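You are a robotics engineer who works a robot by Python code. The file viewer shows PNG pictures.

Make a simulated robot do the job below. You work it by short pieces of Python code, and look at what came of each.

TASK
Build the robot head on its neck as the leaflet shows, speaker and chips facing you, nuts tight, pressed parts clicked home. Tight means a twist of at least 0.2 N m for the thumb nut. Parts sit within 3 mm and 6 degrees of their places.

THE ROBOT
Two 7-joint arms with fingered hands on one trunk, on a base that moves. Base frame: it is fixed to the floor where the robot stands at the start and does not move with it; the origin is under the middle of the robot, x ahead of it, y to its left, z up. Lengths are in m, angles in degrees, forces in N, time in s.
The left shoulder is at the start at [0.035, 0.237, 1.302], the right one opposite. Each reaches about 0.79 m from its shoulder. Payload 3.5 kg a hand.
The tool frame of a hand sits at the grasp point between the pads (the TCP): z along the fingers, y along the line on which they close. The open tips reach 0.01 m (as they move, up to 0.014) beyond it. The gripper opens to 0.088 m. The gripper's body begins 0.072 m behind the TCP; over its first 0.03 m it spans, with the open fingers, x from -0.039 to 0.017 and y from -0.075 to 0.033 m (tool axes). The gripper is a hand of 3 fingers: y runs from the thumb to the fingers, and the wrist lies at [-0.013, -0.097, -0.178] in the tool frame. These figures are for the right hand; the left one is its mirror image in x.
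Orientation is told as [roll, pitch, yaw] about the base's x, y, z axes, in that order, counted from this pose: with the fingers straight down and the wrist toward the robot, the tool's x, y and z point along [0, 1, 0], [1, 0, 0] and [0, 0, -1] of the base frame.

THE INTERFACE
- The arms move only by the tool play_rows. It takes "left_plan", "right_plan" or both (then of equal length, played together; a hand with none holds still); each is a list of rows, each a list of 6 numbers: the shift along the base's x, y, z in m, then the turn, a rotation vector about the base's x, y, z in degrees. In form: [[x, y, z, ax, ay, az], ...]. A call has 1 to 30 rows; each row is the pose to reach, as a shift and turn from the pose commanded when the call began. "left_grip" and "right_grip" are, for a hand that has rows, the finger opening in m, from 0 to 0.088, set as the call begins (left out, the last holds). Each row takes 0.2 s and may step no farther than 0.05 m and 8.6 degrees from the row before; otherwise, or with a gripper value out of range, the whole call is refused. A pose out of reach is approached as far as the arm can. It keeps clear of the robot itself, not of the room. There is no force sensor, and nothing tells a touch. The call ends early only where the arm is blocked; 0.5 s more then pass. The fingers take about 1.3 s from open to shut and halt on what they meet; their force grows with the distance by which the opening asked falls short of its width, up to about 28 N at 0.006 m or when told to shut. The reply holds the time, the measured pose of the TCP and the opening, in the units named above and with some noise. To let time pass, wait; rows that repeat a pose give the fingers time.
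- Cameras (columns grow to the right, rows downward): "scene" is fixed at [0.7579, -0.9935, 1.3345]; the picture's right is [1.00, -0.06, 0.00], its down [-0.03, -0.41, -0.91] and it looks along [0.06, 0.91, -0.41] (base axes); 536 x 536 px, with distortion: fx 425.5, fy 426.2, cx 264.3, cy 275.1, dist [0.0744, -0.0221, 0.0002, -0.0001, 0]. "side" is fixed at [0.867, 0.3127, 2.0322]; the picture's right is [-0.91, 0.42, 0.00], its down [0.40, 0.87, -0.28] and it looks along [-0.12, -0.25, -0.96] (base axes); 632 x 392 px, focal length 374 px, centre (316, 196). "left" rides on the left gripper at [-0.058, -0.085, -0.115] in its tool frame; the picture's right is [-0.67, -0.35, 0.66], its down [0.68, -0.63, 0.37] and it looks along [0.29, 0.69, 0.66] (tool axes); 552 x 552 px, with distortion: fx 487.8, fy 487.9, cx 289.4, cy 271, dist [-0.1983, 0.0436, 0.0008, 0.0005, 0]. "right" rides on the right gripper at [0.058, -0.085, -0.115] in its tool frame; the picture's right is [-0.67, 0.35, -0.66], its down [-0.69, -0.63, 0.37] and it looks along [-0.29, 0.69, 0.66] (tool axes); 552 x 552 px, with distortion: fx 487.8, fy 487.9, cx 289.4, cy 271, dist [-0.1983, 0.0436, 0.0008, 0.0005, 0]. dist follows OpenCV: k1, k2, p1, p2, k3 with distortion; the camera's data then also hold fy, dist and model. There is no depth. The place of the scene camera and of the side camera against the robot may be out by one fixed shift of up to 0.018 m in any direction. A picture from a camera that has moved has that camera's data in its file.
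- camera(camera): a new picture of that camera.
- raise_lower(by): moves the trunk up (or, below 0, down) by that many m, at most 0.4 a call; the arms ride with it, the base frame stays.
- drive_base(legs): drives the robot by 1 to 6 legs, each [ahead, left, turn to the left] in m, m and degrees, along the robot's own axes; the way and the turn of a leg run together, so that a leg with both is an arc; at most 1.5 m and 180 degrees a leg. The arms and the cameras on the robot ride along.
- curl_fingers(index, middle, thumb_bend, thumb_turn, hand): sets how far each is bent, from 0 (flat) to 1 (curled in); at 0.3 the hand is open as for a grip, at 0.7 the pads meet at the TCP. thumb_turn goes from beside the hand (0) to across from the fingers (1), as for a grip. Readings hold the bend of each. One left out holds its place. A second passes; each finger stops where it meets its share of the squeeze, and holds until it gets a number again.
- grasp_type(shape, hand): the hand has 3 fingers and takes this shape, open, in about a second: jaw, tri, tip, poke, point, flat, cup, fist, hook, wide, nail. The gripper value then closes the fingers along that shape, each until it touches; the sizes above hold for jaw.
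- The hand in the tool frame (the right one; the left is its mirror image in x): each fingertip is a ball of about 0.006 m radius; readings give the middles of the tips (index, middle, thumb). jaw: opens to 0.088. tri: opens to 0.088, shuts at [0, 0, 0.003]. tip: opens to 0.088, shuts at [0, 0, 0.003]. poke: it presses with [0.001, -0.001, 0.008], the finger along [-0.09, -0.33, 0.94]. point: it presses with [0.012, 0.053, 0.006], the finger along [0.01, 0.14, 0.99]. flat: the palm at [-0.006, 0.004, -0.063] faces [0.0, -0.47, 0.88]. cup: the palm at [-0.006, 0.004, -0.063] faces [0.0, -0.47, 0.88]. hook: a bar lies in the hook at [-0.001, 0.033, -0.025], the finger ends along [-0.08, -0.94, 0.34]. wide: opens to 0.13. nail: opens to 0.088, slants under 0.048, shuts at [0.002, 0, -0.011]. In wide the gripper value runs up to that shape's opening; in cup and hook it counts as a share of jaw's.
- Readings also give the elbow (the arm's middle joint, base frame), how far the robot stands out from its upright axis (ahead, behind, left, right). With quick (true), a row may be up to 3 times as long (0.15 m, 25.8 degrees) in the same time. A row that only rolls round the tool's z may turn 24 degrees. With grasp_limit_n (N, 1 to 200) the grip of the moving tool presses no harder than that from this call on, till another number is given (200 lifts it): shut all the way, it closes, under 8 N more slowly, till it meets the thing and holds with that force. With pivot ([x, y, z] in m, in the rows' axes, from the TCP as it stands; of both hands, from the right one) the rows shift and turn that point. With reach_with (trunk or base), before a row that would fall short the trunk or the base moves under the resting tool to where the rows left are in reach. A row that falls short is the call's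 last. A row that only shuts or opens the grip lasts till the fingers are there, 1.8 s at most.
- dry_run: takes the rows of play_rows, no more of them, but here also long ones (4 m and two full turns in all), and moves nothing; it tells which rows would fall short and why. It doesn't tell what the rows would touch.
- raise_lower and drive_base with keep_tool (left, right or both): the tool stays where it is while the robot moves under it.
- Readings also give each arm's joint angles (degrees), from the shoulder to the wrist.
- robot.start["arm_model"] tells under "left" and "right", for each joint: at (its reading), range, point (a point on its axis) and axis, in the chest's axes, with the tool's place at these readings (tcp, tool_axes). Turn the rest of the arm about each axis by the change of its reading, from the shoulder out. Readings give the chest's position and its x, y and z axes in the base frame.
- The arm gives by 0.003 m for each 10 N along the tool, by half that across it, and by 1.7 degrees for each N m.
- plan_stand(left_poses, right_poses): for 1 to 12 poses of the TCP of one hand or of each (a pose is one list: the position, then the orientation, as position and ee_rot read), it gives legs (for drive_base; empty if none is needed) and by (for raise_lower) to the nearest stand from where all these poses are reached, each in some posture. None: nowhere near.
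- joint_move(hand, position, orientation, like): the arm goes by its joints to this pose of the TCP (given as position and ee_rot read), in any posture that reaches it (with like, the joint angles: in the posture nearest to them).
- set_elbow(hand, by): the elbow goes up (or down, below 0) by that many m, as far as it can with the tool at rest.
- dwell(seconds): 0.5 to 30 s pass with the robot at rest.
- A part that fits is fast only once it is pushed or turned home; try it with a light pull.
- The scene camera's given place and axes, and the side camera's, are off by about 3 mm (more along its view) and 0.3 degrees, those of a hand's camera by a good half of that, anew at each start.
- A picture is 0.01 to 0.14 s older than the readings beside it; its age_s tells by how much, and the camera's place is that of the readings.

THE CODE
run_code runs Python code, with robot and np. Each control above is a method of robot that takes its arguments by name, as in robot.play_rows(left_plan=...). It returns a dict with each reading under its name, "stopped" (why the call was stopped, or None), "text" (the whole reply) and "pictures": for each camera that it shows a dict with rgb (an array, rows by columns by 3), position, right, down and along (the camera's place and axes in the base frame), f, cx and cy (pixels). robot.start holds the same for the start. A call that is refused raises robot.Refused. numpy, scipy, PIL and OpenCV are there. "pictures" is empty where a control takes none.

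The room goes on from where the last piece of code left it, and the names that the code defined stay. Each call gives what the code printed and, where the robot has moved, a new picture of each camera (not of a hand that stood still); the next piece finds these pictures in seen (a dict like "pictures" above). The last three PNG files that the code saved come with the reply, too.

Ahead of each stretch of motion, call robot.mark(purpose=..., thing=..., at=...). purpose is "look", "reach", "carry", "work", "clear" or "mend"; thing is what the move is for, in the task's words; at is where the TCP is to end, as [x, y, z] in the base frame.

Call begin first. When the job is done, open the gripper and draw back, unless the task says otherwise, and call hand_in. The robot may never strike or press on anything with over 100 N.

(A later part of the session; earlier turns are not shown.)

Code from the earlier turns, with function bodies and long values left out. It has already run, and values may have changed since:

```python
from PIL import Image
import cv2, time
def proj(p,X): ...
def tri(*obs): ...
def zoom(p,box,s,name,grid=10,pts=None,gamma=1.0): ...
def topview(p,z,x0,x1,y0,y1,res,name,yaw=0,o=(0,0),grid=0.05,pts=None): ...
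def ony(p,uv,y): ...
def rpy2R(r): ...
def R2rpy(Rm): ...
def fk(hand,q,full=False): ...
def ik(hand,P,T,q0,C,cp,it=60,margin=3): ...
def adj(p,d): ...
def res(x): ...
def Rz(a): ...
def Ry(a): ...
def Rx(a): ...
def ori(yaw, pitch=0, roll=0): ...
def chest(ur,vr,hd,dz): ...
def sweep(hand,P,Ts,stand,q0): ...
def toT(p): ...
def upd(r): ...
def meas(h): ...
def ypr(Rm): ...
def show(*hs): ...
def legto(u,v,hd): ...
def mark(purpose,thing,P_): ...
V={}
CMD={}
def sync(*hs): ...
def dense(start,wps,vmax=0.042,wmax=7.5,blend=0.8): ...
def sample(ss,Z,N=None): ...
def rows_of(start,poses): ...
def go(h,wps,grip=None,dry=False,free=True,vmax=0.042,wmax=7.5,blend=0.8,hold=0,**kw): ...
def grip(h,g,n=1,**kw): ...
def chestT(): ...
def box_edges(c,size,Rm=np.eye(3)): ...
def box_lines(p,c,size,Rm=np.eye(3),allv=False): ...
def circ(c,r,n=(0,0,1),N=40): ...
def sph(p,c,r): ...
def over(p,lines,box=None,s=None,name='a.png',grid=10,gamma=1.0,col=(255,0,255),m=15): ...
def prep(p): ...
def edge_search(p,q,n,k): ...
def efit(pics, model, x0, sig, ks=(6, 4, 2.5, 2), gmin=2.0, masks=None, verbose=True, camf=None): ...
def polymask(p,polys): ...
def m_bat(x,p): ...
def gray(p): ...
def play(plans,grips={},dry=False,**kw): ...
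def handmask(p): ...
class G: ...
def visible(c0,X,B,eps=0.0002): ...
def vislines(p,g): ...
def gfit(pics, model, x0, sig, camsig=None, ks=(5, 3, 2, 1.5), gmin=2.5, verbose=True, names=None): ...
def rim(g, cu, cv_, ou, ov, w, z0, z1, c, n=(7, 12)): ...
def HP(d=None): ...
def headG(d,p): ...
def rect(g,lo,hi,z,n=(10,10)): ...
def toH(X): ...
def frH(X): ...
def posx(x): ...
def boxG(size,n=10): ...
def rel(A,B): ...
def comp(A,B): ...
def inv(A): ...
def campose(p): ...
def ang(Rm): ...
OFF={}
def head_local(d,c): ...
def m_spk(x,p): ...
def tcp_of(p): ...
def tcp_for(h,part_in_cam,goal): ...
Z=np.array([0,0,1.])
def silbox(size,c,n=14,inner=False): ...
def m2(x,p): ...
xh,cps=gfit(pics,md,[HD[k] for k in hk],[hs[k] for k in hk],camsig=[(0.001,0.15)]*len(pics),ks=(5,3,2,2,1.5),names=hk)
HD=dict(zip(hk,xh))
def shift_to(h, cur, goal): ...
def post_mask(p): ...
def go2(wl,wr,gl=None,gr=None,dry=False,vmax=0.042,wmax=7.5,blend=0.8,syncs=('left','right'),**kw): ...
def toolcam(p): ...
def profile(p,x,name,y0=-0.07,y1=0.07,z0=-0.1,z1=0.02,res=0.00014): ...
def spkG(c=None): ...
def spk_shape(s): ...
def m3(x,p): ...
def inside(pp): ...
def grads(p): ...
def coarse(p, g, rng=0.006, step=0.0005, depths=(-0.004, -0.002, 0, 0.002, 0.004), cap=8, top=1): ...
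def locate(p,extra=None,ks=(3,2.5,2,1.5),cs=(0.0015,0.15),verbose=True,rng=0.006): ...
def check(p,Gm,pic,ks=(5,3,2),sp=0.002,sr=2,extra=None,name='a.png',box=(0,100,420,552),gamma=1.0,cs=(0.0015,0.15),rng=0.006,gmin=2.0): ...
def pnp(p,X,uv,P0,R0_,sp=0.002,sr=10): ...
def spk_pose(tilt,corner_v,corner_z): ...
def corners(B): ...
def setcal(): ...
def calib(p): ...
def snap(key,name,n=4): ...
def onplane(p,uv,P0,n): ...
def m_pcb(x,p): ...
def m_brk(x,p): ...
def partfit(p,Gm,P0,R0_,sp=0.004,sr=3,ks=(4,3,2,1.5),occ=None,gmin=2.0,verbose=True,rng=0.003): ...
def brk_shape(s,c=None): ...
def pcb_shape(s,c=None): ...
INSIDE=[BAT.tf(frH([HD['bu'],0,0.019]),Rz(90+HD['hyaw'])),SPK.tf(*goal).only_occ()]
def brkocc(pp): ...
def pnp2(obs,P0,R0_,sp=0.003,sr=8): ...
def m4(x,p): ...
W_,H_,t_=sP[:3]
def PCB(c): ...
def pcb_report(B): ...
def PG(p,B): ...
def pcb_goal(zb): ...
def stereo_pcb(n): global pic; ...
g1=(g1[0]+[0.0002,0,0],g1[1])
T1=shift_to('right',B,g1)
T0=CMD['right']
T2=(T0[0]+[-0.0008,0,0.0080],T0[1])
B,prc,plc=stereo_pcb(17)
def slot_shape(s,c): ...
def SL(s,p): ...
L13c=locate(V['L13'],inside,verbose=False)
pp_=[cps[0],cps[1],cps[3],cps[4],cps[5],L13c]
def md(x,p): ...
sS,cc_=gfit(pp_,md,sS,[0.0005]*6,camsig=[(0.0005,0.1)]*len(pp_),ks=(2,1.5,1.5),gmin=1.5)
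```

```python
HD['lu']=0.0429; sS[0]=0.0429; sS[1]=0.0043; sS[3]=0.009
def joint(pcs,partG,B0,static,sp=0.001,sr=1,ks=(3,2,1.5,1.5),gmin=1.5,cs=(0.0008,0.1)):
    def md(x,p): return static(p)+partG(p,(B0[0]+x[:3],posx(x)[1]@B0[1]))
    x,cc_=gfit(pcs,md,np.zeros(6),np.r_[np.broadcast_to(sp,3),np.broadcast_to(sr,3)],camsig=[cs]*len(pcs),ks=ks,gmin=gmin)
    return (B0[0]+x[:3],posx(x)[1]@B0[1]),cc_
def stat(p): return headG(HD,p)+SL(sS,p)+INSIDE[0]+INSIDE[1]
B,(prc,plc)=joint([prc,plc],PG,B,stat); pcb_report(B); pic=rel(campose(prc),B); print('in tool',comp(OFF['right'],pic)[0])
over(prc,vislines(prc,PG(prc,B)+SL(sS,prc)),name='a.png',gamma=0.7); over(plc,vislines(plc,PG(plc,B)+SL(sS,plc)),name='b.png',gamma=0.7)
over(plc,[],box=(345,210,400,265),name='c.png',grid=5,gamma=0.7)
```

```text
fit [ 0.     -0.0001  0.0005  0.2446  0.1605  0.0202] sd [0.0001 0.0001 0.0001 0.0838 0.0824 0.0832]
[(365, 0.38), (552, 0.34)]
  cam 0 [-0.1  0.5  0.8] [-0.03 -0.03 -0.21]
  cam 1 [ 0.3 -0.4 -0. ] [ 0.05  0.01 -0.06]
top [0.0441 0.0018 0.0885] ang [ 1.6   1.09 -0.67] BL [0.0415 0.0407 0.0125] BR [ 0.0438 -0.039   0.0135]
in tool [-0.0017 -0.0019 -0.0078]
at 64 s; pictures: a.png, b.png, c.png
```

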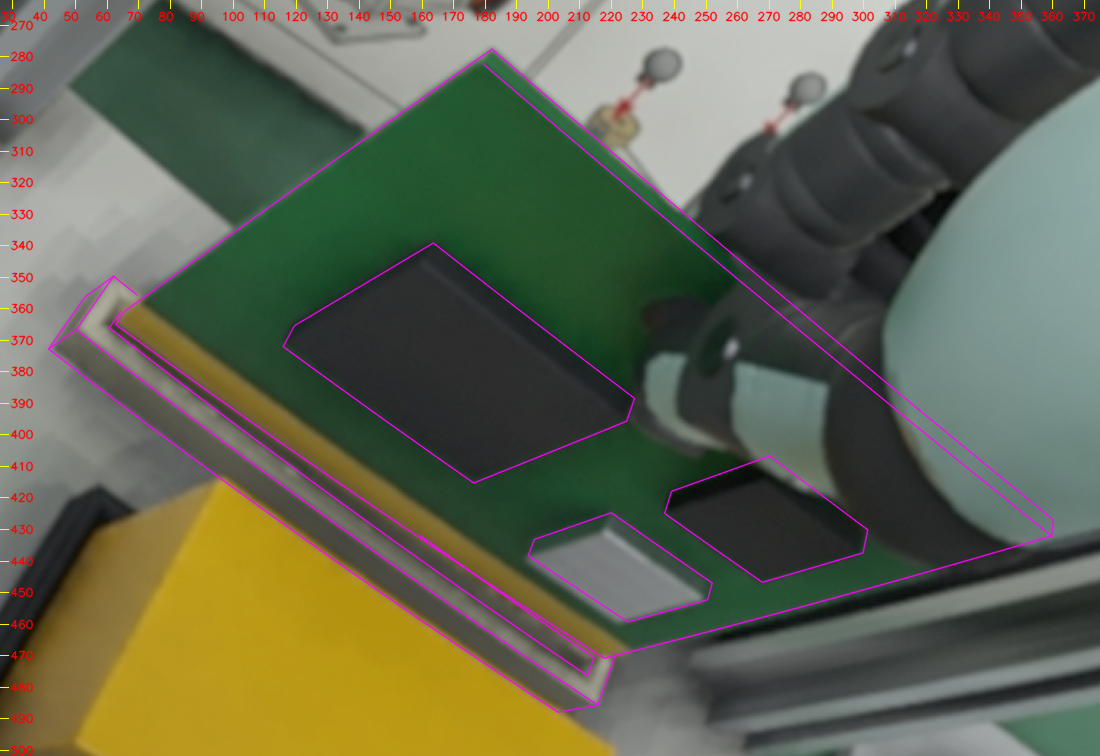

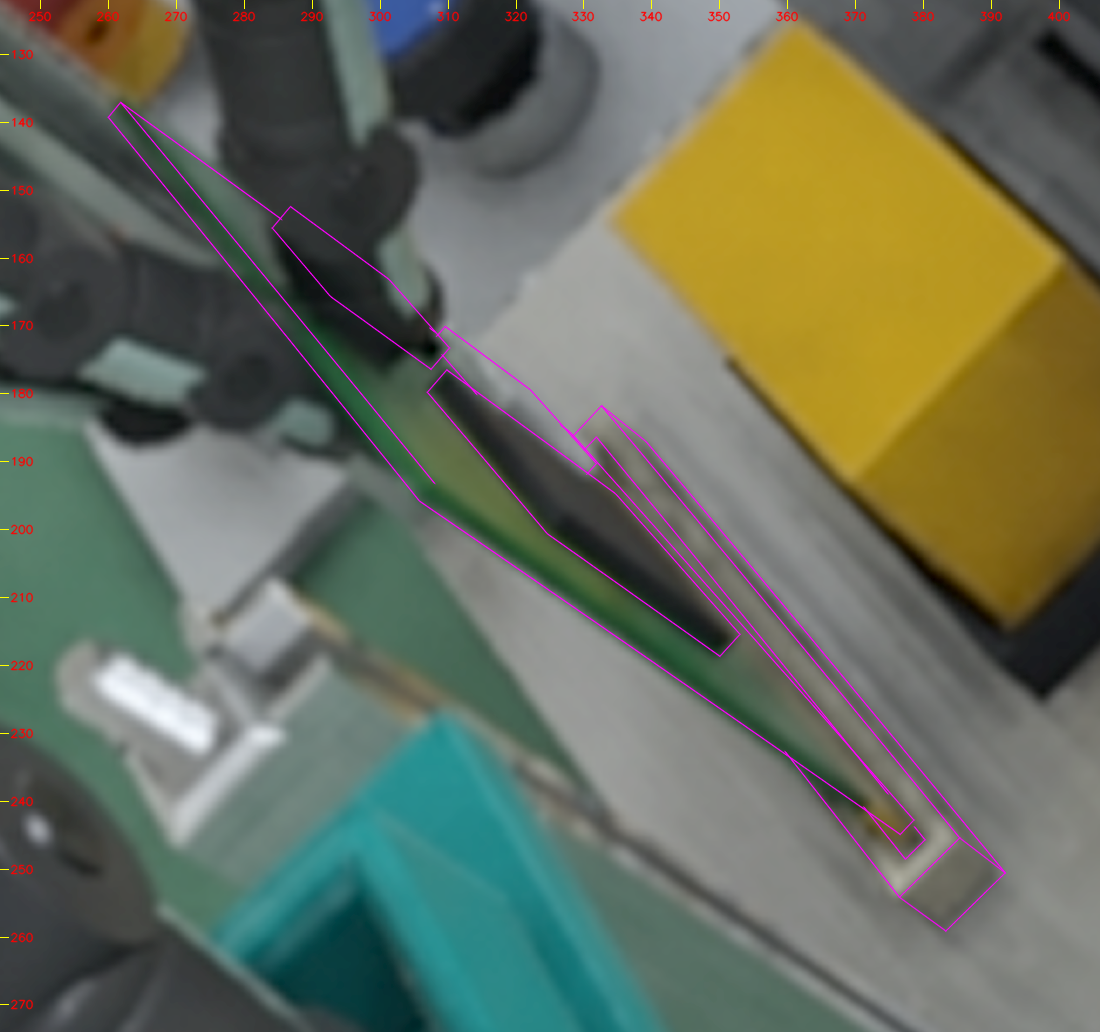

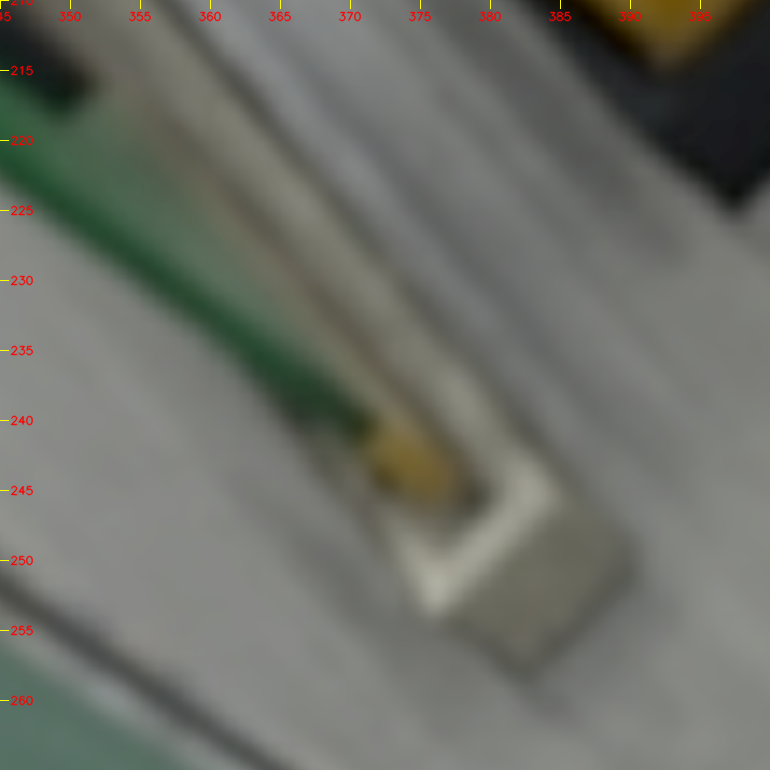

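```python
def PG2(p,B):
    c=(p['position']-B[0])@B[1]
    if p['name']=='right': return PCB(c).tf(*B)
    g=G()
    for x_ in(-t_/2,t_/2): g.line([x_,W_/2,0],[x_,W_/2,-H_+0.008],n=24); g.line([x_,W_/2,0],[x_,0.012,0],n=10); g.line([x_,-0.015,0],[x_,-W_/2,0],n=8)
    g.occ([-t_/2,-W_/2,-H_],[t_/2,W_/2,0]); g.occ([-0.004,-W_/2,-0.06],[0,0.028,-0.02]); return g.tf(*B)
def stat(p):
    s=SL(sS,p)
    if p['name']=='left': s.L=[l for l in s.L if np.ptp(toH(l)[:,1])<0.01]
    return headG(HD,p)+s+INSIDE[0]+INSIDE[1]
B0=(B[0],Rz(-0.8)@Ry(-0.5)@B[1])
B,(prc,plc)=joint([prc,plc],PG2,B0,stat,ks=(2,1.5,1.5,1.2)); pcb_report(B); pic=rel(campose(prc),B); print('in tool',comp(OFF['right'],pic)[0])
over(prc,vislines(prc,PG(prc,B)+SL(sS,prc)),name='a.png',gamma=0.7); over(plc,vislines(plc,PG(plc,B)+SL(sS,plc)),name='b.png',gamma=0.7)
```

```text
fit [-0.0003 -0.0001 -0.     -0.2409 -0.3174  0.4863] sd [0.0001 0.0001 0.0001 0.0854 0.1078 0.083 ]
[(309, 0.32), (380, 0.23)]
  cam 0 [-0.1  0.  -0.1] [ 0.01 -0.05 -0.06]
  cam 1 [0.1 0.3 0.5] [ 0.    0.02 -0.01]
top [0.0437 0.0016 0.0885] ang [ 1.29  0.28 -0.94] BL [0.0425 0.0403 0.0123] BR [ 0.0443 -0.0395  0.0137]
in tool [-0.0018 -0.0022 -0.0079]
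at 64 s; pictures: a.png, b.png
```

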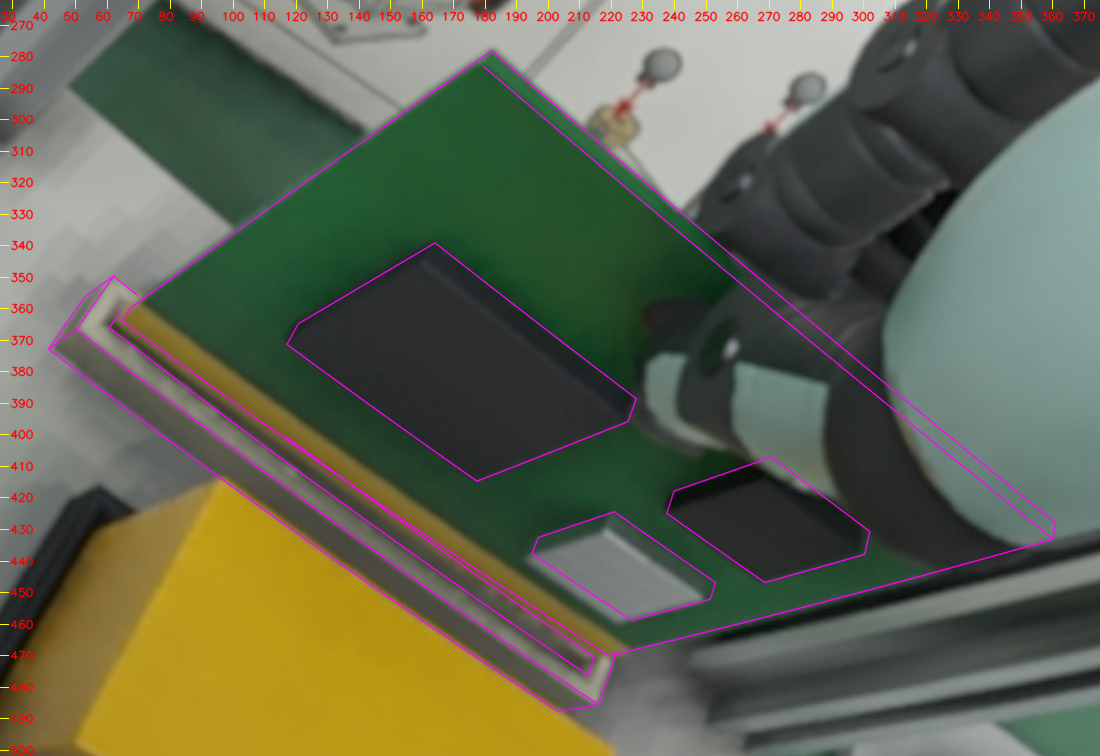

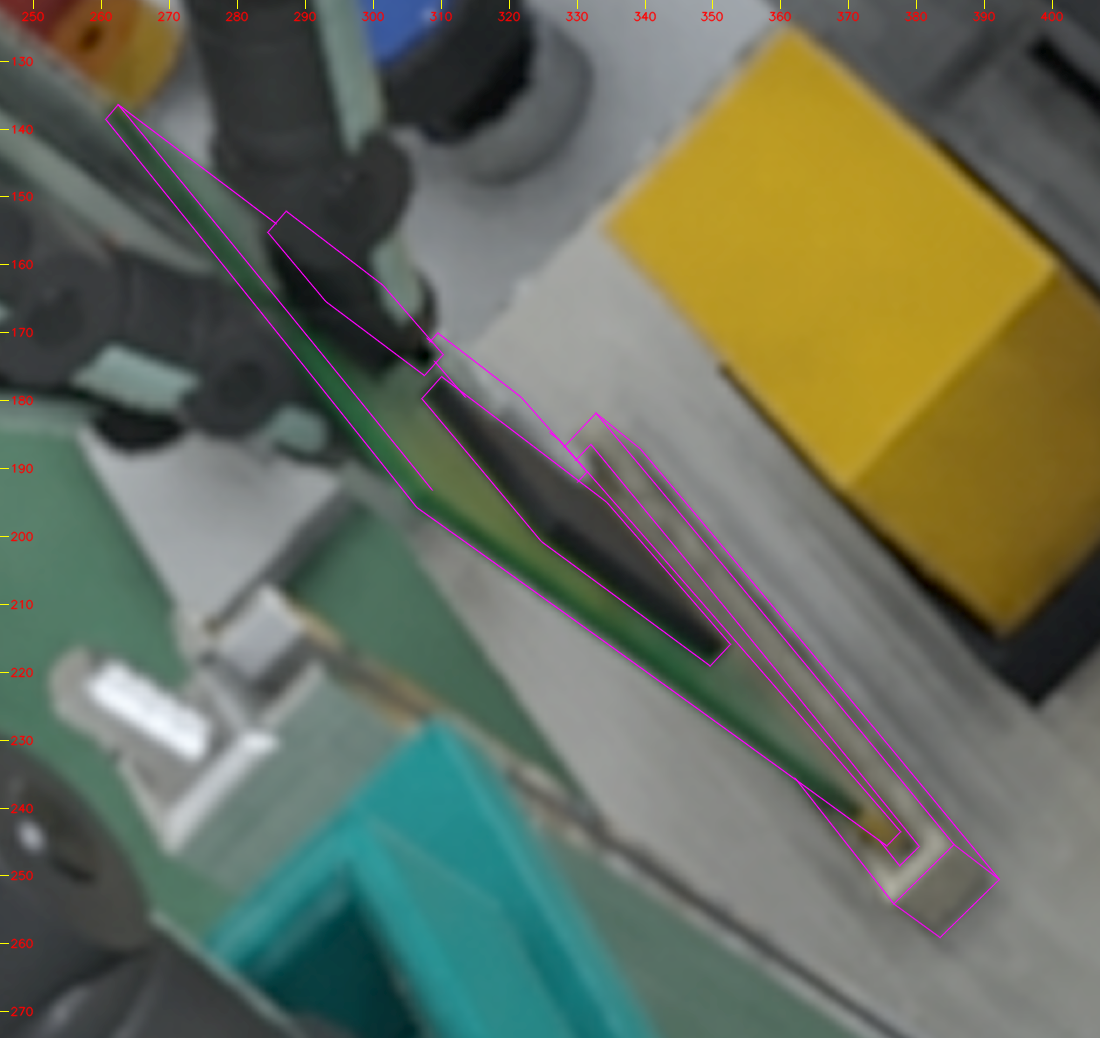

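```python
gR=HP()[1]@Rx(-0.9); gP=frH([HD['lu']-0.0001,0,0.0128])-gR@[0,0,-H_]
T1=shift_to('right',B,(gP,gR)); print(T1[0]-CMD['right'][0],ypr(T1[1]))
mark('work','circuit board',T1[0]-0.01*Z)
play({'right':[T1,T1,(T1[0]-0.0015*Z,T1[1]),(T1[0]-0.003*Z,T1[1]),(T1[0]-0.005*Z,T1[1])]}); show('right')
def stereo_pcb(n):
    global pic
    pr=snap('R%d'%n,'right'); pl=snap('L%d'%n+'s','left')
    Bp=comp(campose(pr),pic); occ=G().occ([-0.004,-0.041,-H_],[0.001,0.041,0]).tf(*Bp)
    P_,R_=pr['tcp']; m=np.zeros((552,552),np.uint8)
    for a,b,r_ in(((0,-0.006,0.002),(0.01,-0.03,-0.06),22),((0,0.006,0.002),(0,0.03,-0.06),20),((0,0.03,-0.06),(0,-0.08,-0.12),45)):
        q=proj(pl,[P_+R_@a,P_+R_@b]).astype(int); cv2.line(m,tuple(q[0]),tuple(q[1]),1,r_*2)
    pl['mask']=polymask(pl,[[(300,222),(495,515),(440,552),(330,552),(250,350)]])|(m>0)
    prc=locate(pr,lambda pp:inside(pp)+occ+SL(sS,pp)); plc=locate(pl,lambda pp:inside(pp)+occ)
    B,(prc,plc)=joint([prc,plc],PG2,comp(campose(prc),pic),stat,ks=(3,2,1.5,1.2)); pcb_report(B); pic=rel(campose(prc),B); print('in tool',comp(OFF['right'],pic)[0],'tcp H',toH(tcp_of(prc)[0]),'cmd H',toH(CMD['right'][0]))
    over(prc,vislines(prc,PG(prc,B)+SL(sS,prc)),name='a.png',gamma=0.7); over(plc,vislines(plc,PG(plc,B)+SL(sS,plc)),name='b.png',gamma=0.7)
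    return B,prc,plc
B,prc,plc=stereo_pcb(18)
```

```text
[-0.0009 -0.0005 -0.0002] [-4.0914 -6.7047 -2.4031]
right [ 0.7005 -0.1863  0.9164] ypr [-4.1 -6.7 -2.7] open 0.0002 q [60.7, 21.0, -55.6, 103.7, 59.1, -126.8, 118.9] elb [ 0.518 -0.455  1.017]
t 65.2 base [ 0.1955 -0.1846] 0.6 chest [ 0.2041 -0.1834  1.17  ]
cam shift [ 3.2 -0.3 -2. ] in tool [0.1 2.9 2.3] rot [-0.3   0.26 -0.14] score 0.83
cam shift [-0.2 -1.   1.3] in tool [-0.2  1.  -1.3] rot [-0.15  0.14  0.09] score 0.87
fit [ 0.      0.0004  0.0003 -0.0443  0.1966 -0.7363] sd [0.0001 0.0001 0.0001 0.0781 0.0893 0.0831]
[(320, 0.27), (383, 0.25)]
  cam 0 [-0.3  0.1 -0.1] [-0.03 -0.13 -0.01]
  cam 1 [ 0.4 -0.2  0.3] [ 0.04  0.05 -0.06]
top [0.0428 0.0017 0.0849] ang [-0.14  0.39 -0.97] BL [0.0424 0.0403 0.0087] BR [ 0.0422 -0.0395  0.0101]
in tool [-0.0014 -0.0021 -0.0081] tcp H [0.0459 0.0024 0.0771] cmd H [0.0432 0.0006 0.0748]
at 65 s; pictures: scene, right, side, a.png, b.png
```

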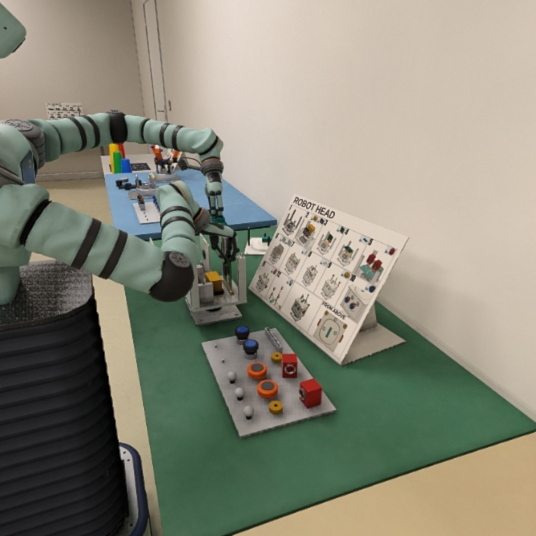

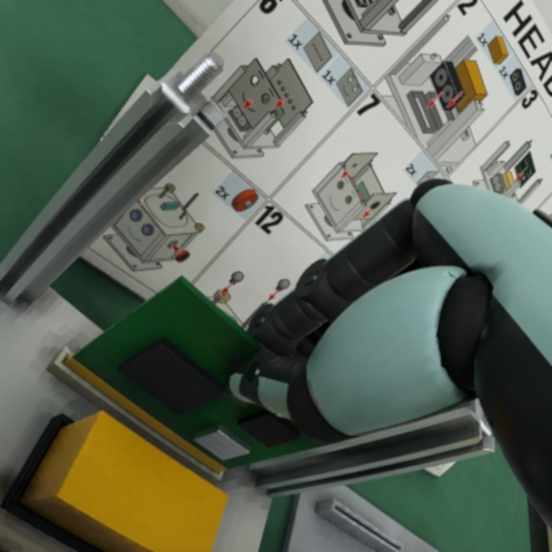

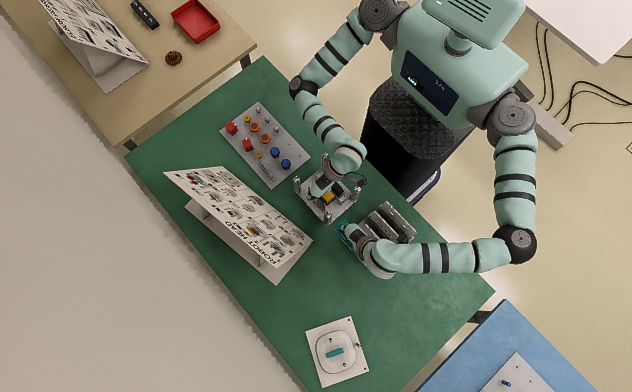

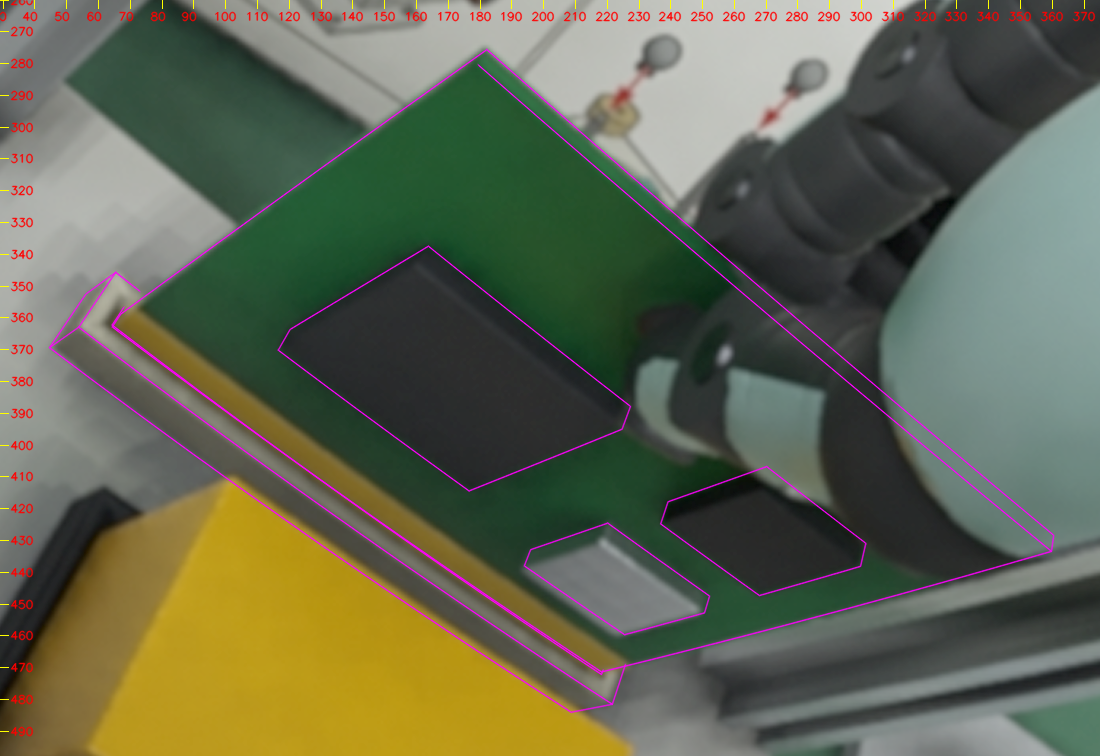

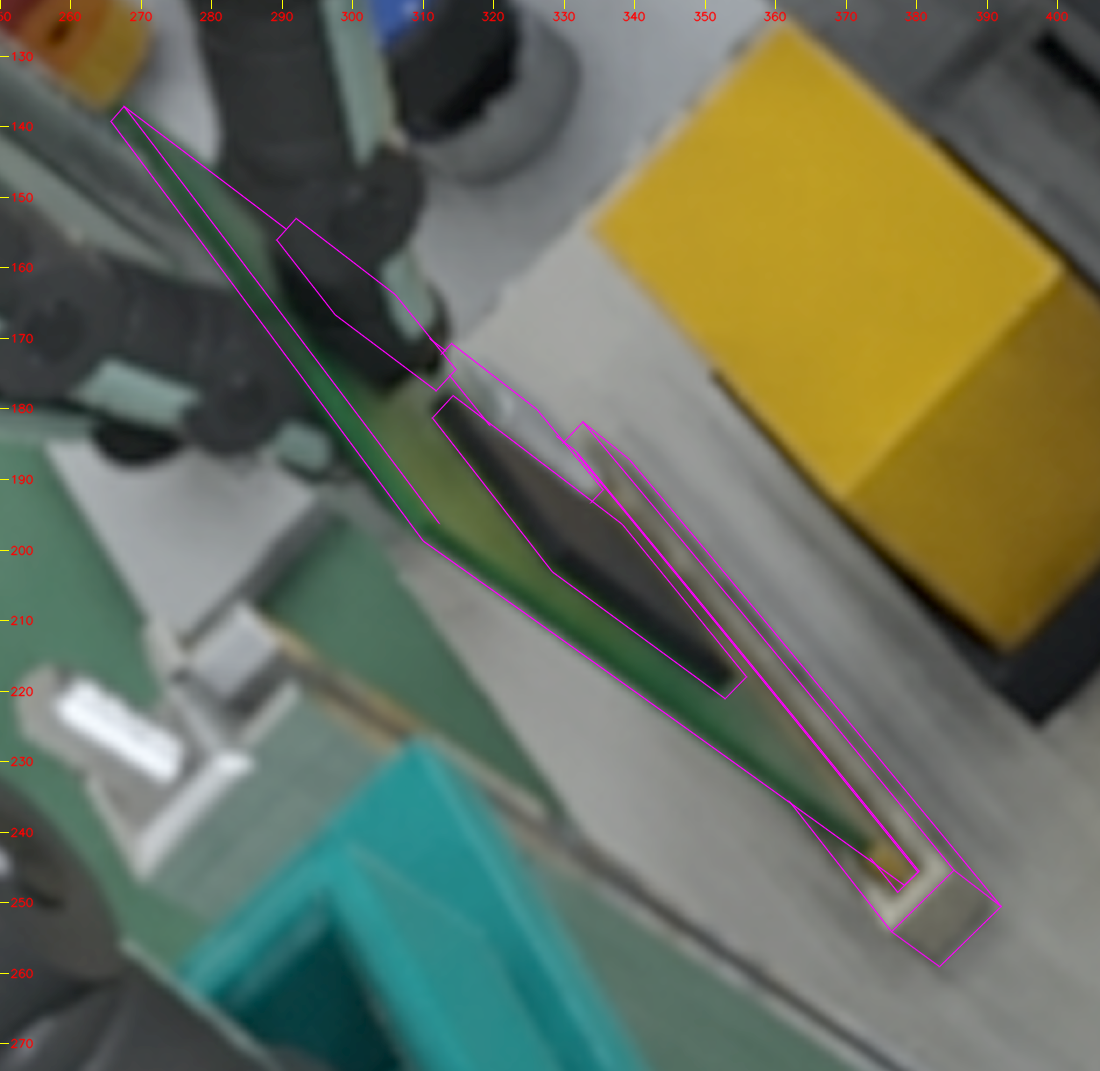

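```python
gR=HP()[1]; gP=frH([HD['lu']+0.0,-0.0003,0.0094])-gR@[0,0,-H_]
T1=shift_to('right',B,(gP,gR)); print(T1[0]-CMD['right'][0],ypr(T1[1]))
play({'right':[T1,(T1[0]-0.002*Z,T1[1]),(T1[0]-0.004*Z,T1[1])]}); show('right')
B,prc,plc=stereo_pcb(19)
```

```text
[ 0.0002 -0.0018 -0.    ] [-4.0741 -7.0228 -1.3959]
right [ 0.7003 -0.1873  0.9097] ypr [-4.3 -7.2 -1.7] open 0.0002 q [59.9, 21.8, -56.1, 104.3, 57.3, -124.5, 118.6] elb [ 0.516 -0.461  1.013]
t 66.1 base [ 0.1955 -0.1846] 0.6 chest [ 0.2048 -0.1836  1.1699]
cam shift [ 1.8 -0.8 -2.7] in tool [-0.6  1.5  2.9] rot [-0.17  0.2  -0.19] score 0.85
cam shift [-0.2 -1.1  1.1] in tool [-0.2  1.1 -1.1] rot [-0.14  0.13  0.08] score 0.87
fit [-0.0005  0.      0.0001  0.4064 -0.7129 -0.0757] sd [0.0001 0.0001 0.0001 0.0996 0.1024 0.0836]
[(272, 0.27), (370, 0.25)]
  cam 0 [-0.2  0.1 -0.1] [-0.05 -0.11 -0.01]
  cam 1 [ 0.2 -0.1  0.2] [ 0.02 -0.03 -0.08]
top [ 0.0425 -0.0003  0.0789] ang [-0.24 -0.56  0.42] BL [0.0434 0.0401 0.0037] BR [ 0.043  -0.0396  0.0031]
in tool [-0.0015 -0.0025 -0.0081] tcp H [0.046  0.0006 0.0711] cmd H [ 0.0434 -0.0012  0.0708]
at 66 s; pictures: scene, right, side, a.png, b.png
```

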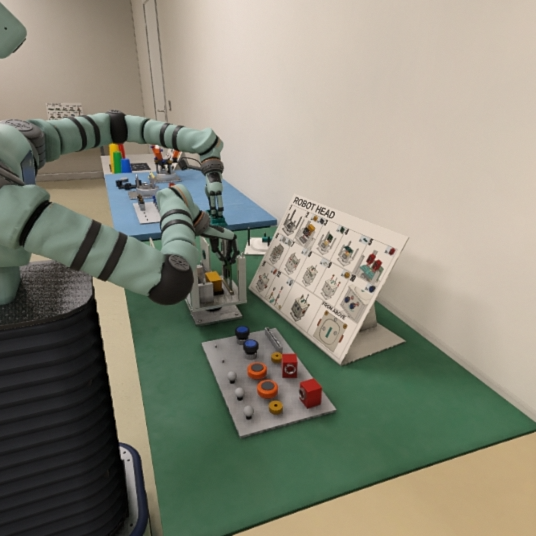

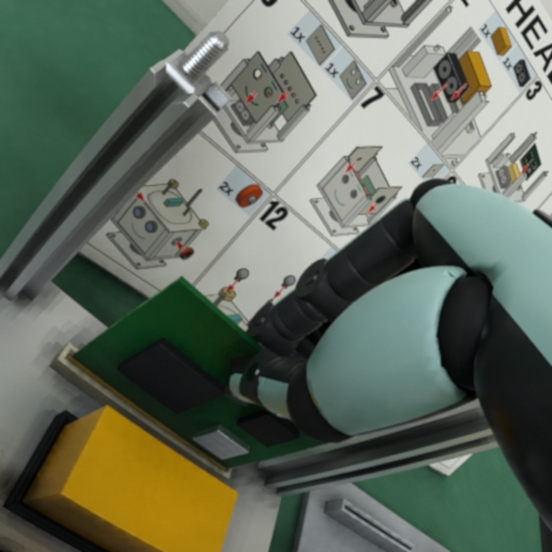

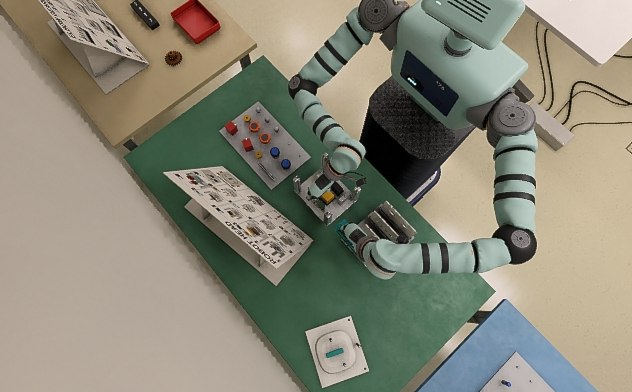

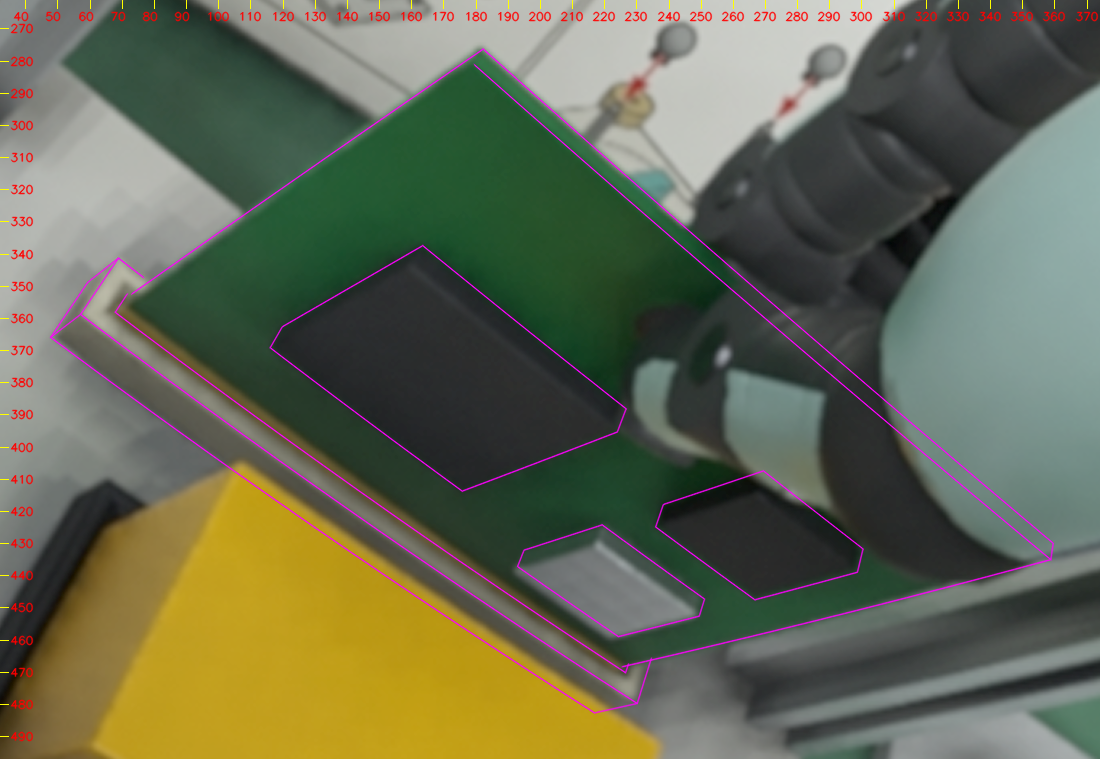

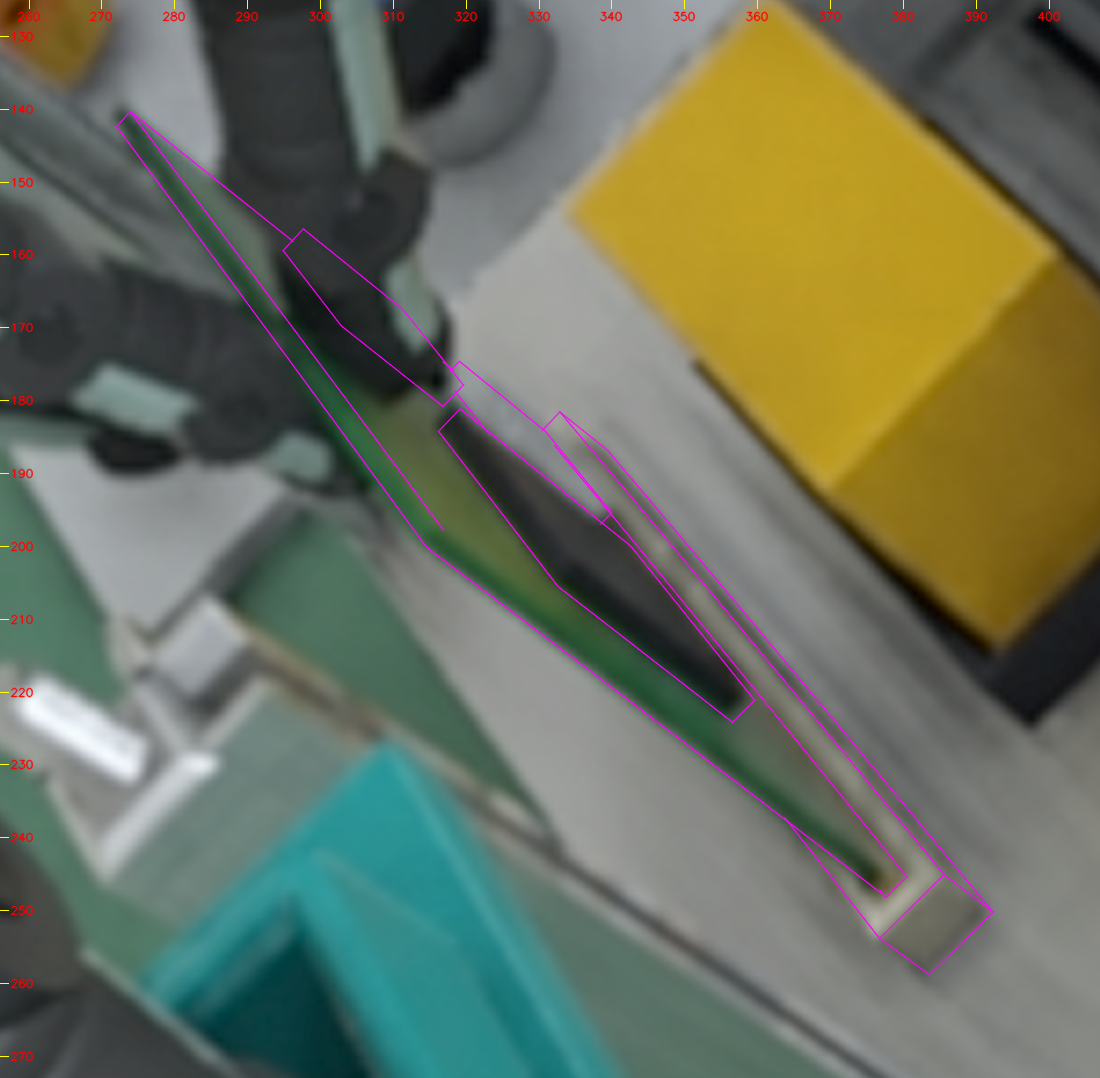

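```python
T0=CMD['right']
play({'right':[(T0[0]-d*Z,T0[1]) for d in(0.003,0.006,0.009,0.011)]}); show('right')
B,prc,plc=stereo_pcb(20)
```

```text
right [ 0.7008 -0.1891  0.9078] ypr [-4.4 -7.4 -1.5] open 0.0002 q [59.6, 21.9, -56.5, 103.9, 55.9, -123.1, 118.1] elb [ 0.515 -0.461  1.011]
t 67.2 base [ 0.1955 -0.1846] 0.6 chest [ 0.2026 -0.1841  1.1698]
cam shift [ 2.2 -0.6 -1. ] in tool [-0.4  2.1  1.3] rot [-0.24  0.27 -0.11] score 0.84
cam shift [-0.1 -0.9  1.1] in tool [-0.1  0.9 -1.1] rot [-0.1   0.13  0.06] score 0.87
fit [ 0.0007  0.0002 -0.0003 -0.959   0.4597  0.5084] sd [0.0001 0.0001 0.0001 0.0978 0.12   0.0868]
[(277, 0.27), (382, 0.24)]
  cam 0 [ 0.1  0.1 -0. ] [-0.03  0.03 -0.01]
  cam 1 [ 0.1 -0.1  0.1] [-0.   -0.   -0.05]
top [0.043  0.0001 0.0757] ang [ 0.28 -0.37 -0.34] BL [ 0.0433  0.0396 -0.0001] BR [ 0.0436 -0.0402  0.0004]
in tool [-0.0013 -0.0019 -0.0077] tcp H [0.0459 0.0009 0.0682] cmd H [ 0.0434 -0.0012  0.0598]
at 67 s; pictures: scene, side, a.png, b.png
```

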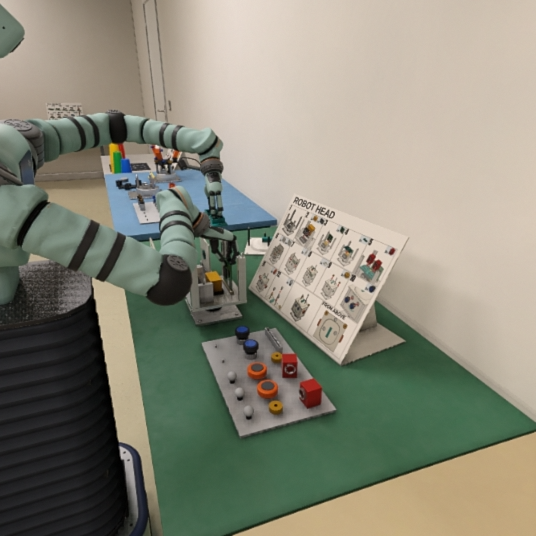

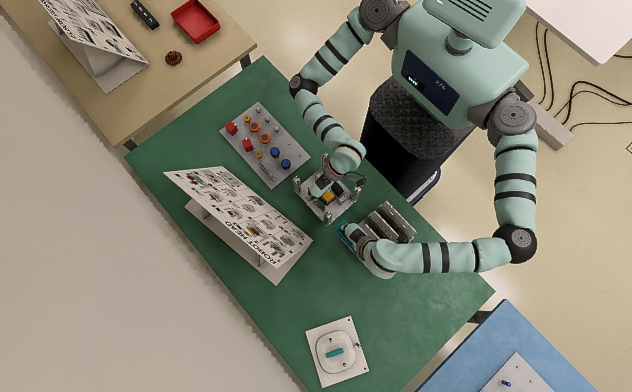

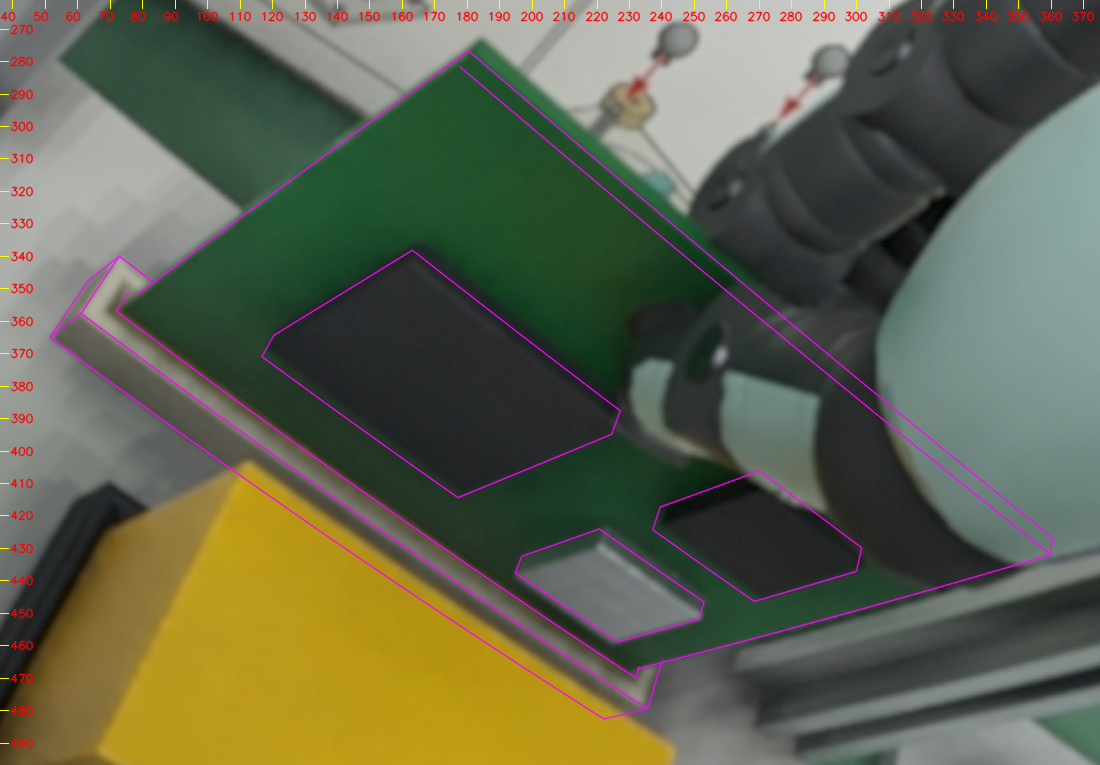

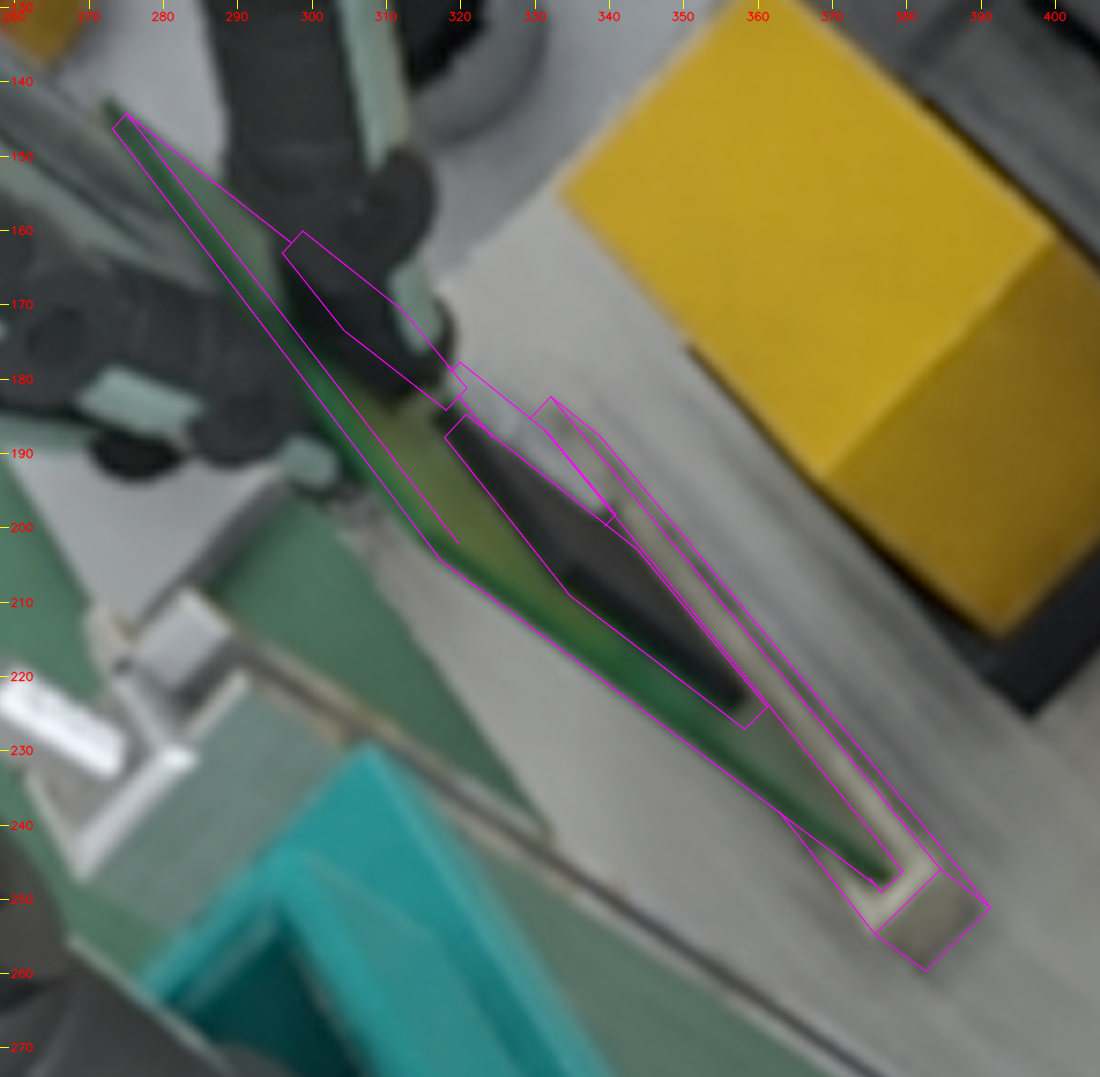

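```python
T0=CMD['right']
play({'right':[(T0[0]+d*Z,T0[1]) for d in(0.005,0.009,0.0112)]}); show('right')
pr=snap('R21','right'); pl=snap('L21s','left')
def side_by_side(ps,box,s,name,gamma=0.7):
    Image.fromarray(np.concatenate([zoom(p,box,s,None,gamma=gamma) for p in ps],1)).save(name)
side_by_side([V['L19s'],V['L20s'],V['L21s']],(262,130,392,262),4,'a.png')
side_by_side([V['R19'],V['R20'],V['R21']],(40,260,200,420),3.2,'b.png')
prc=locate(pr,lambda pp:inside(pp)+SL(sS,pp)+PG(pp,B).only_occ()); print(toH(tcp_of(prc)[0]),toH(CMD['right'][0]))
```

```text
right [ 0.7004 -0.1872  0.909 ] ypr [-4.3 -7.  -1.7] open 0.0002 q [59.6, 21.7, -55.9, 104.3, 57.0, -124.5, 118.4] elb [ 0.516 -0.459  1.01 ]
t 68.0 base [ 0.1955 -0.1846] 0.6 chest [ 0.2046 -0.1836  1.1701]
cam shift [ 2.   0.4 -2.2] in tool [0.7 1.6 2.4] rot [-0.29  0.28 -0.02] score 0.86
[0.0461 0.001  0.0696] [ 0.0434 -0.0012  0.071 ]
at 68 s; pictures: scene, side, a.png, b.png
```

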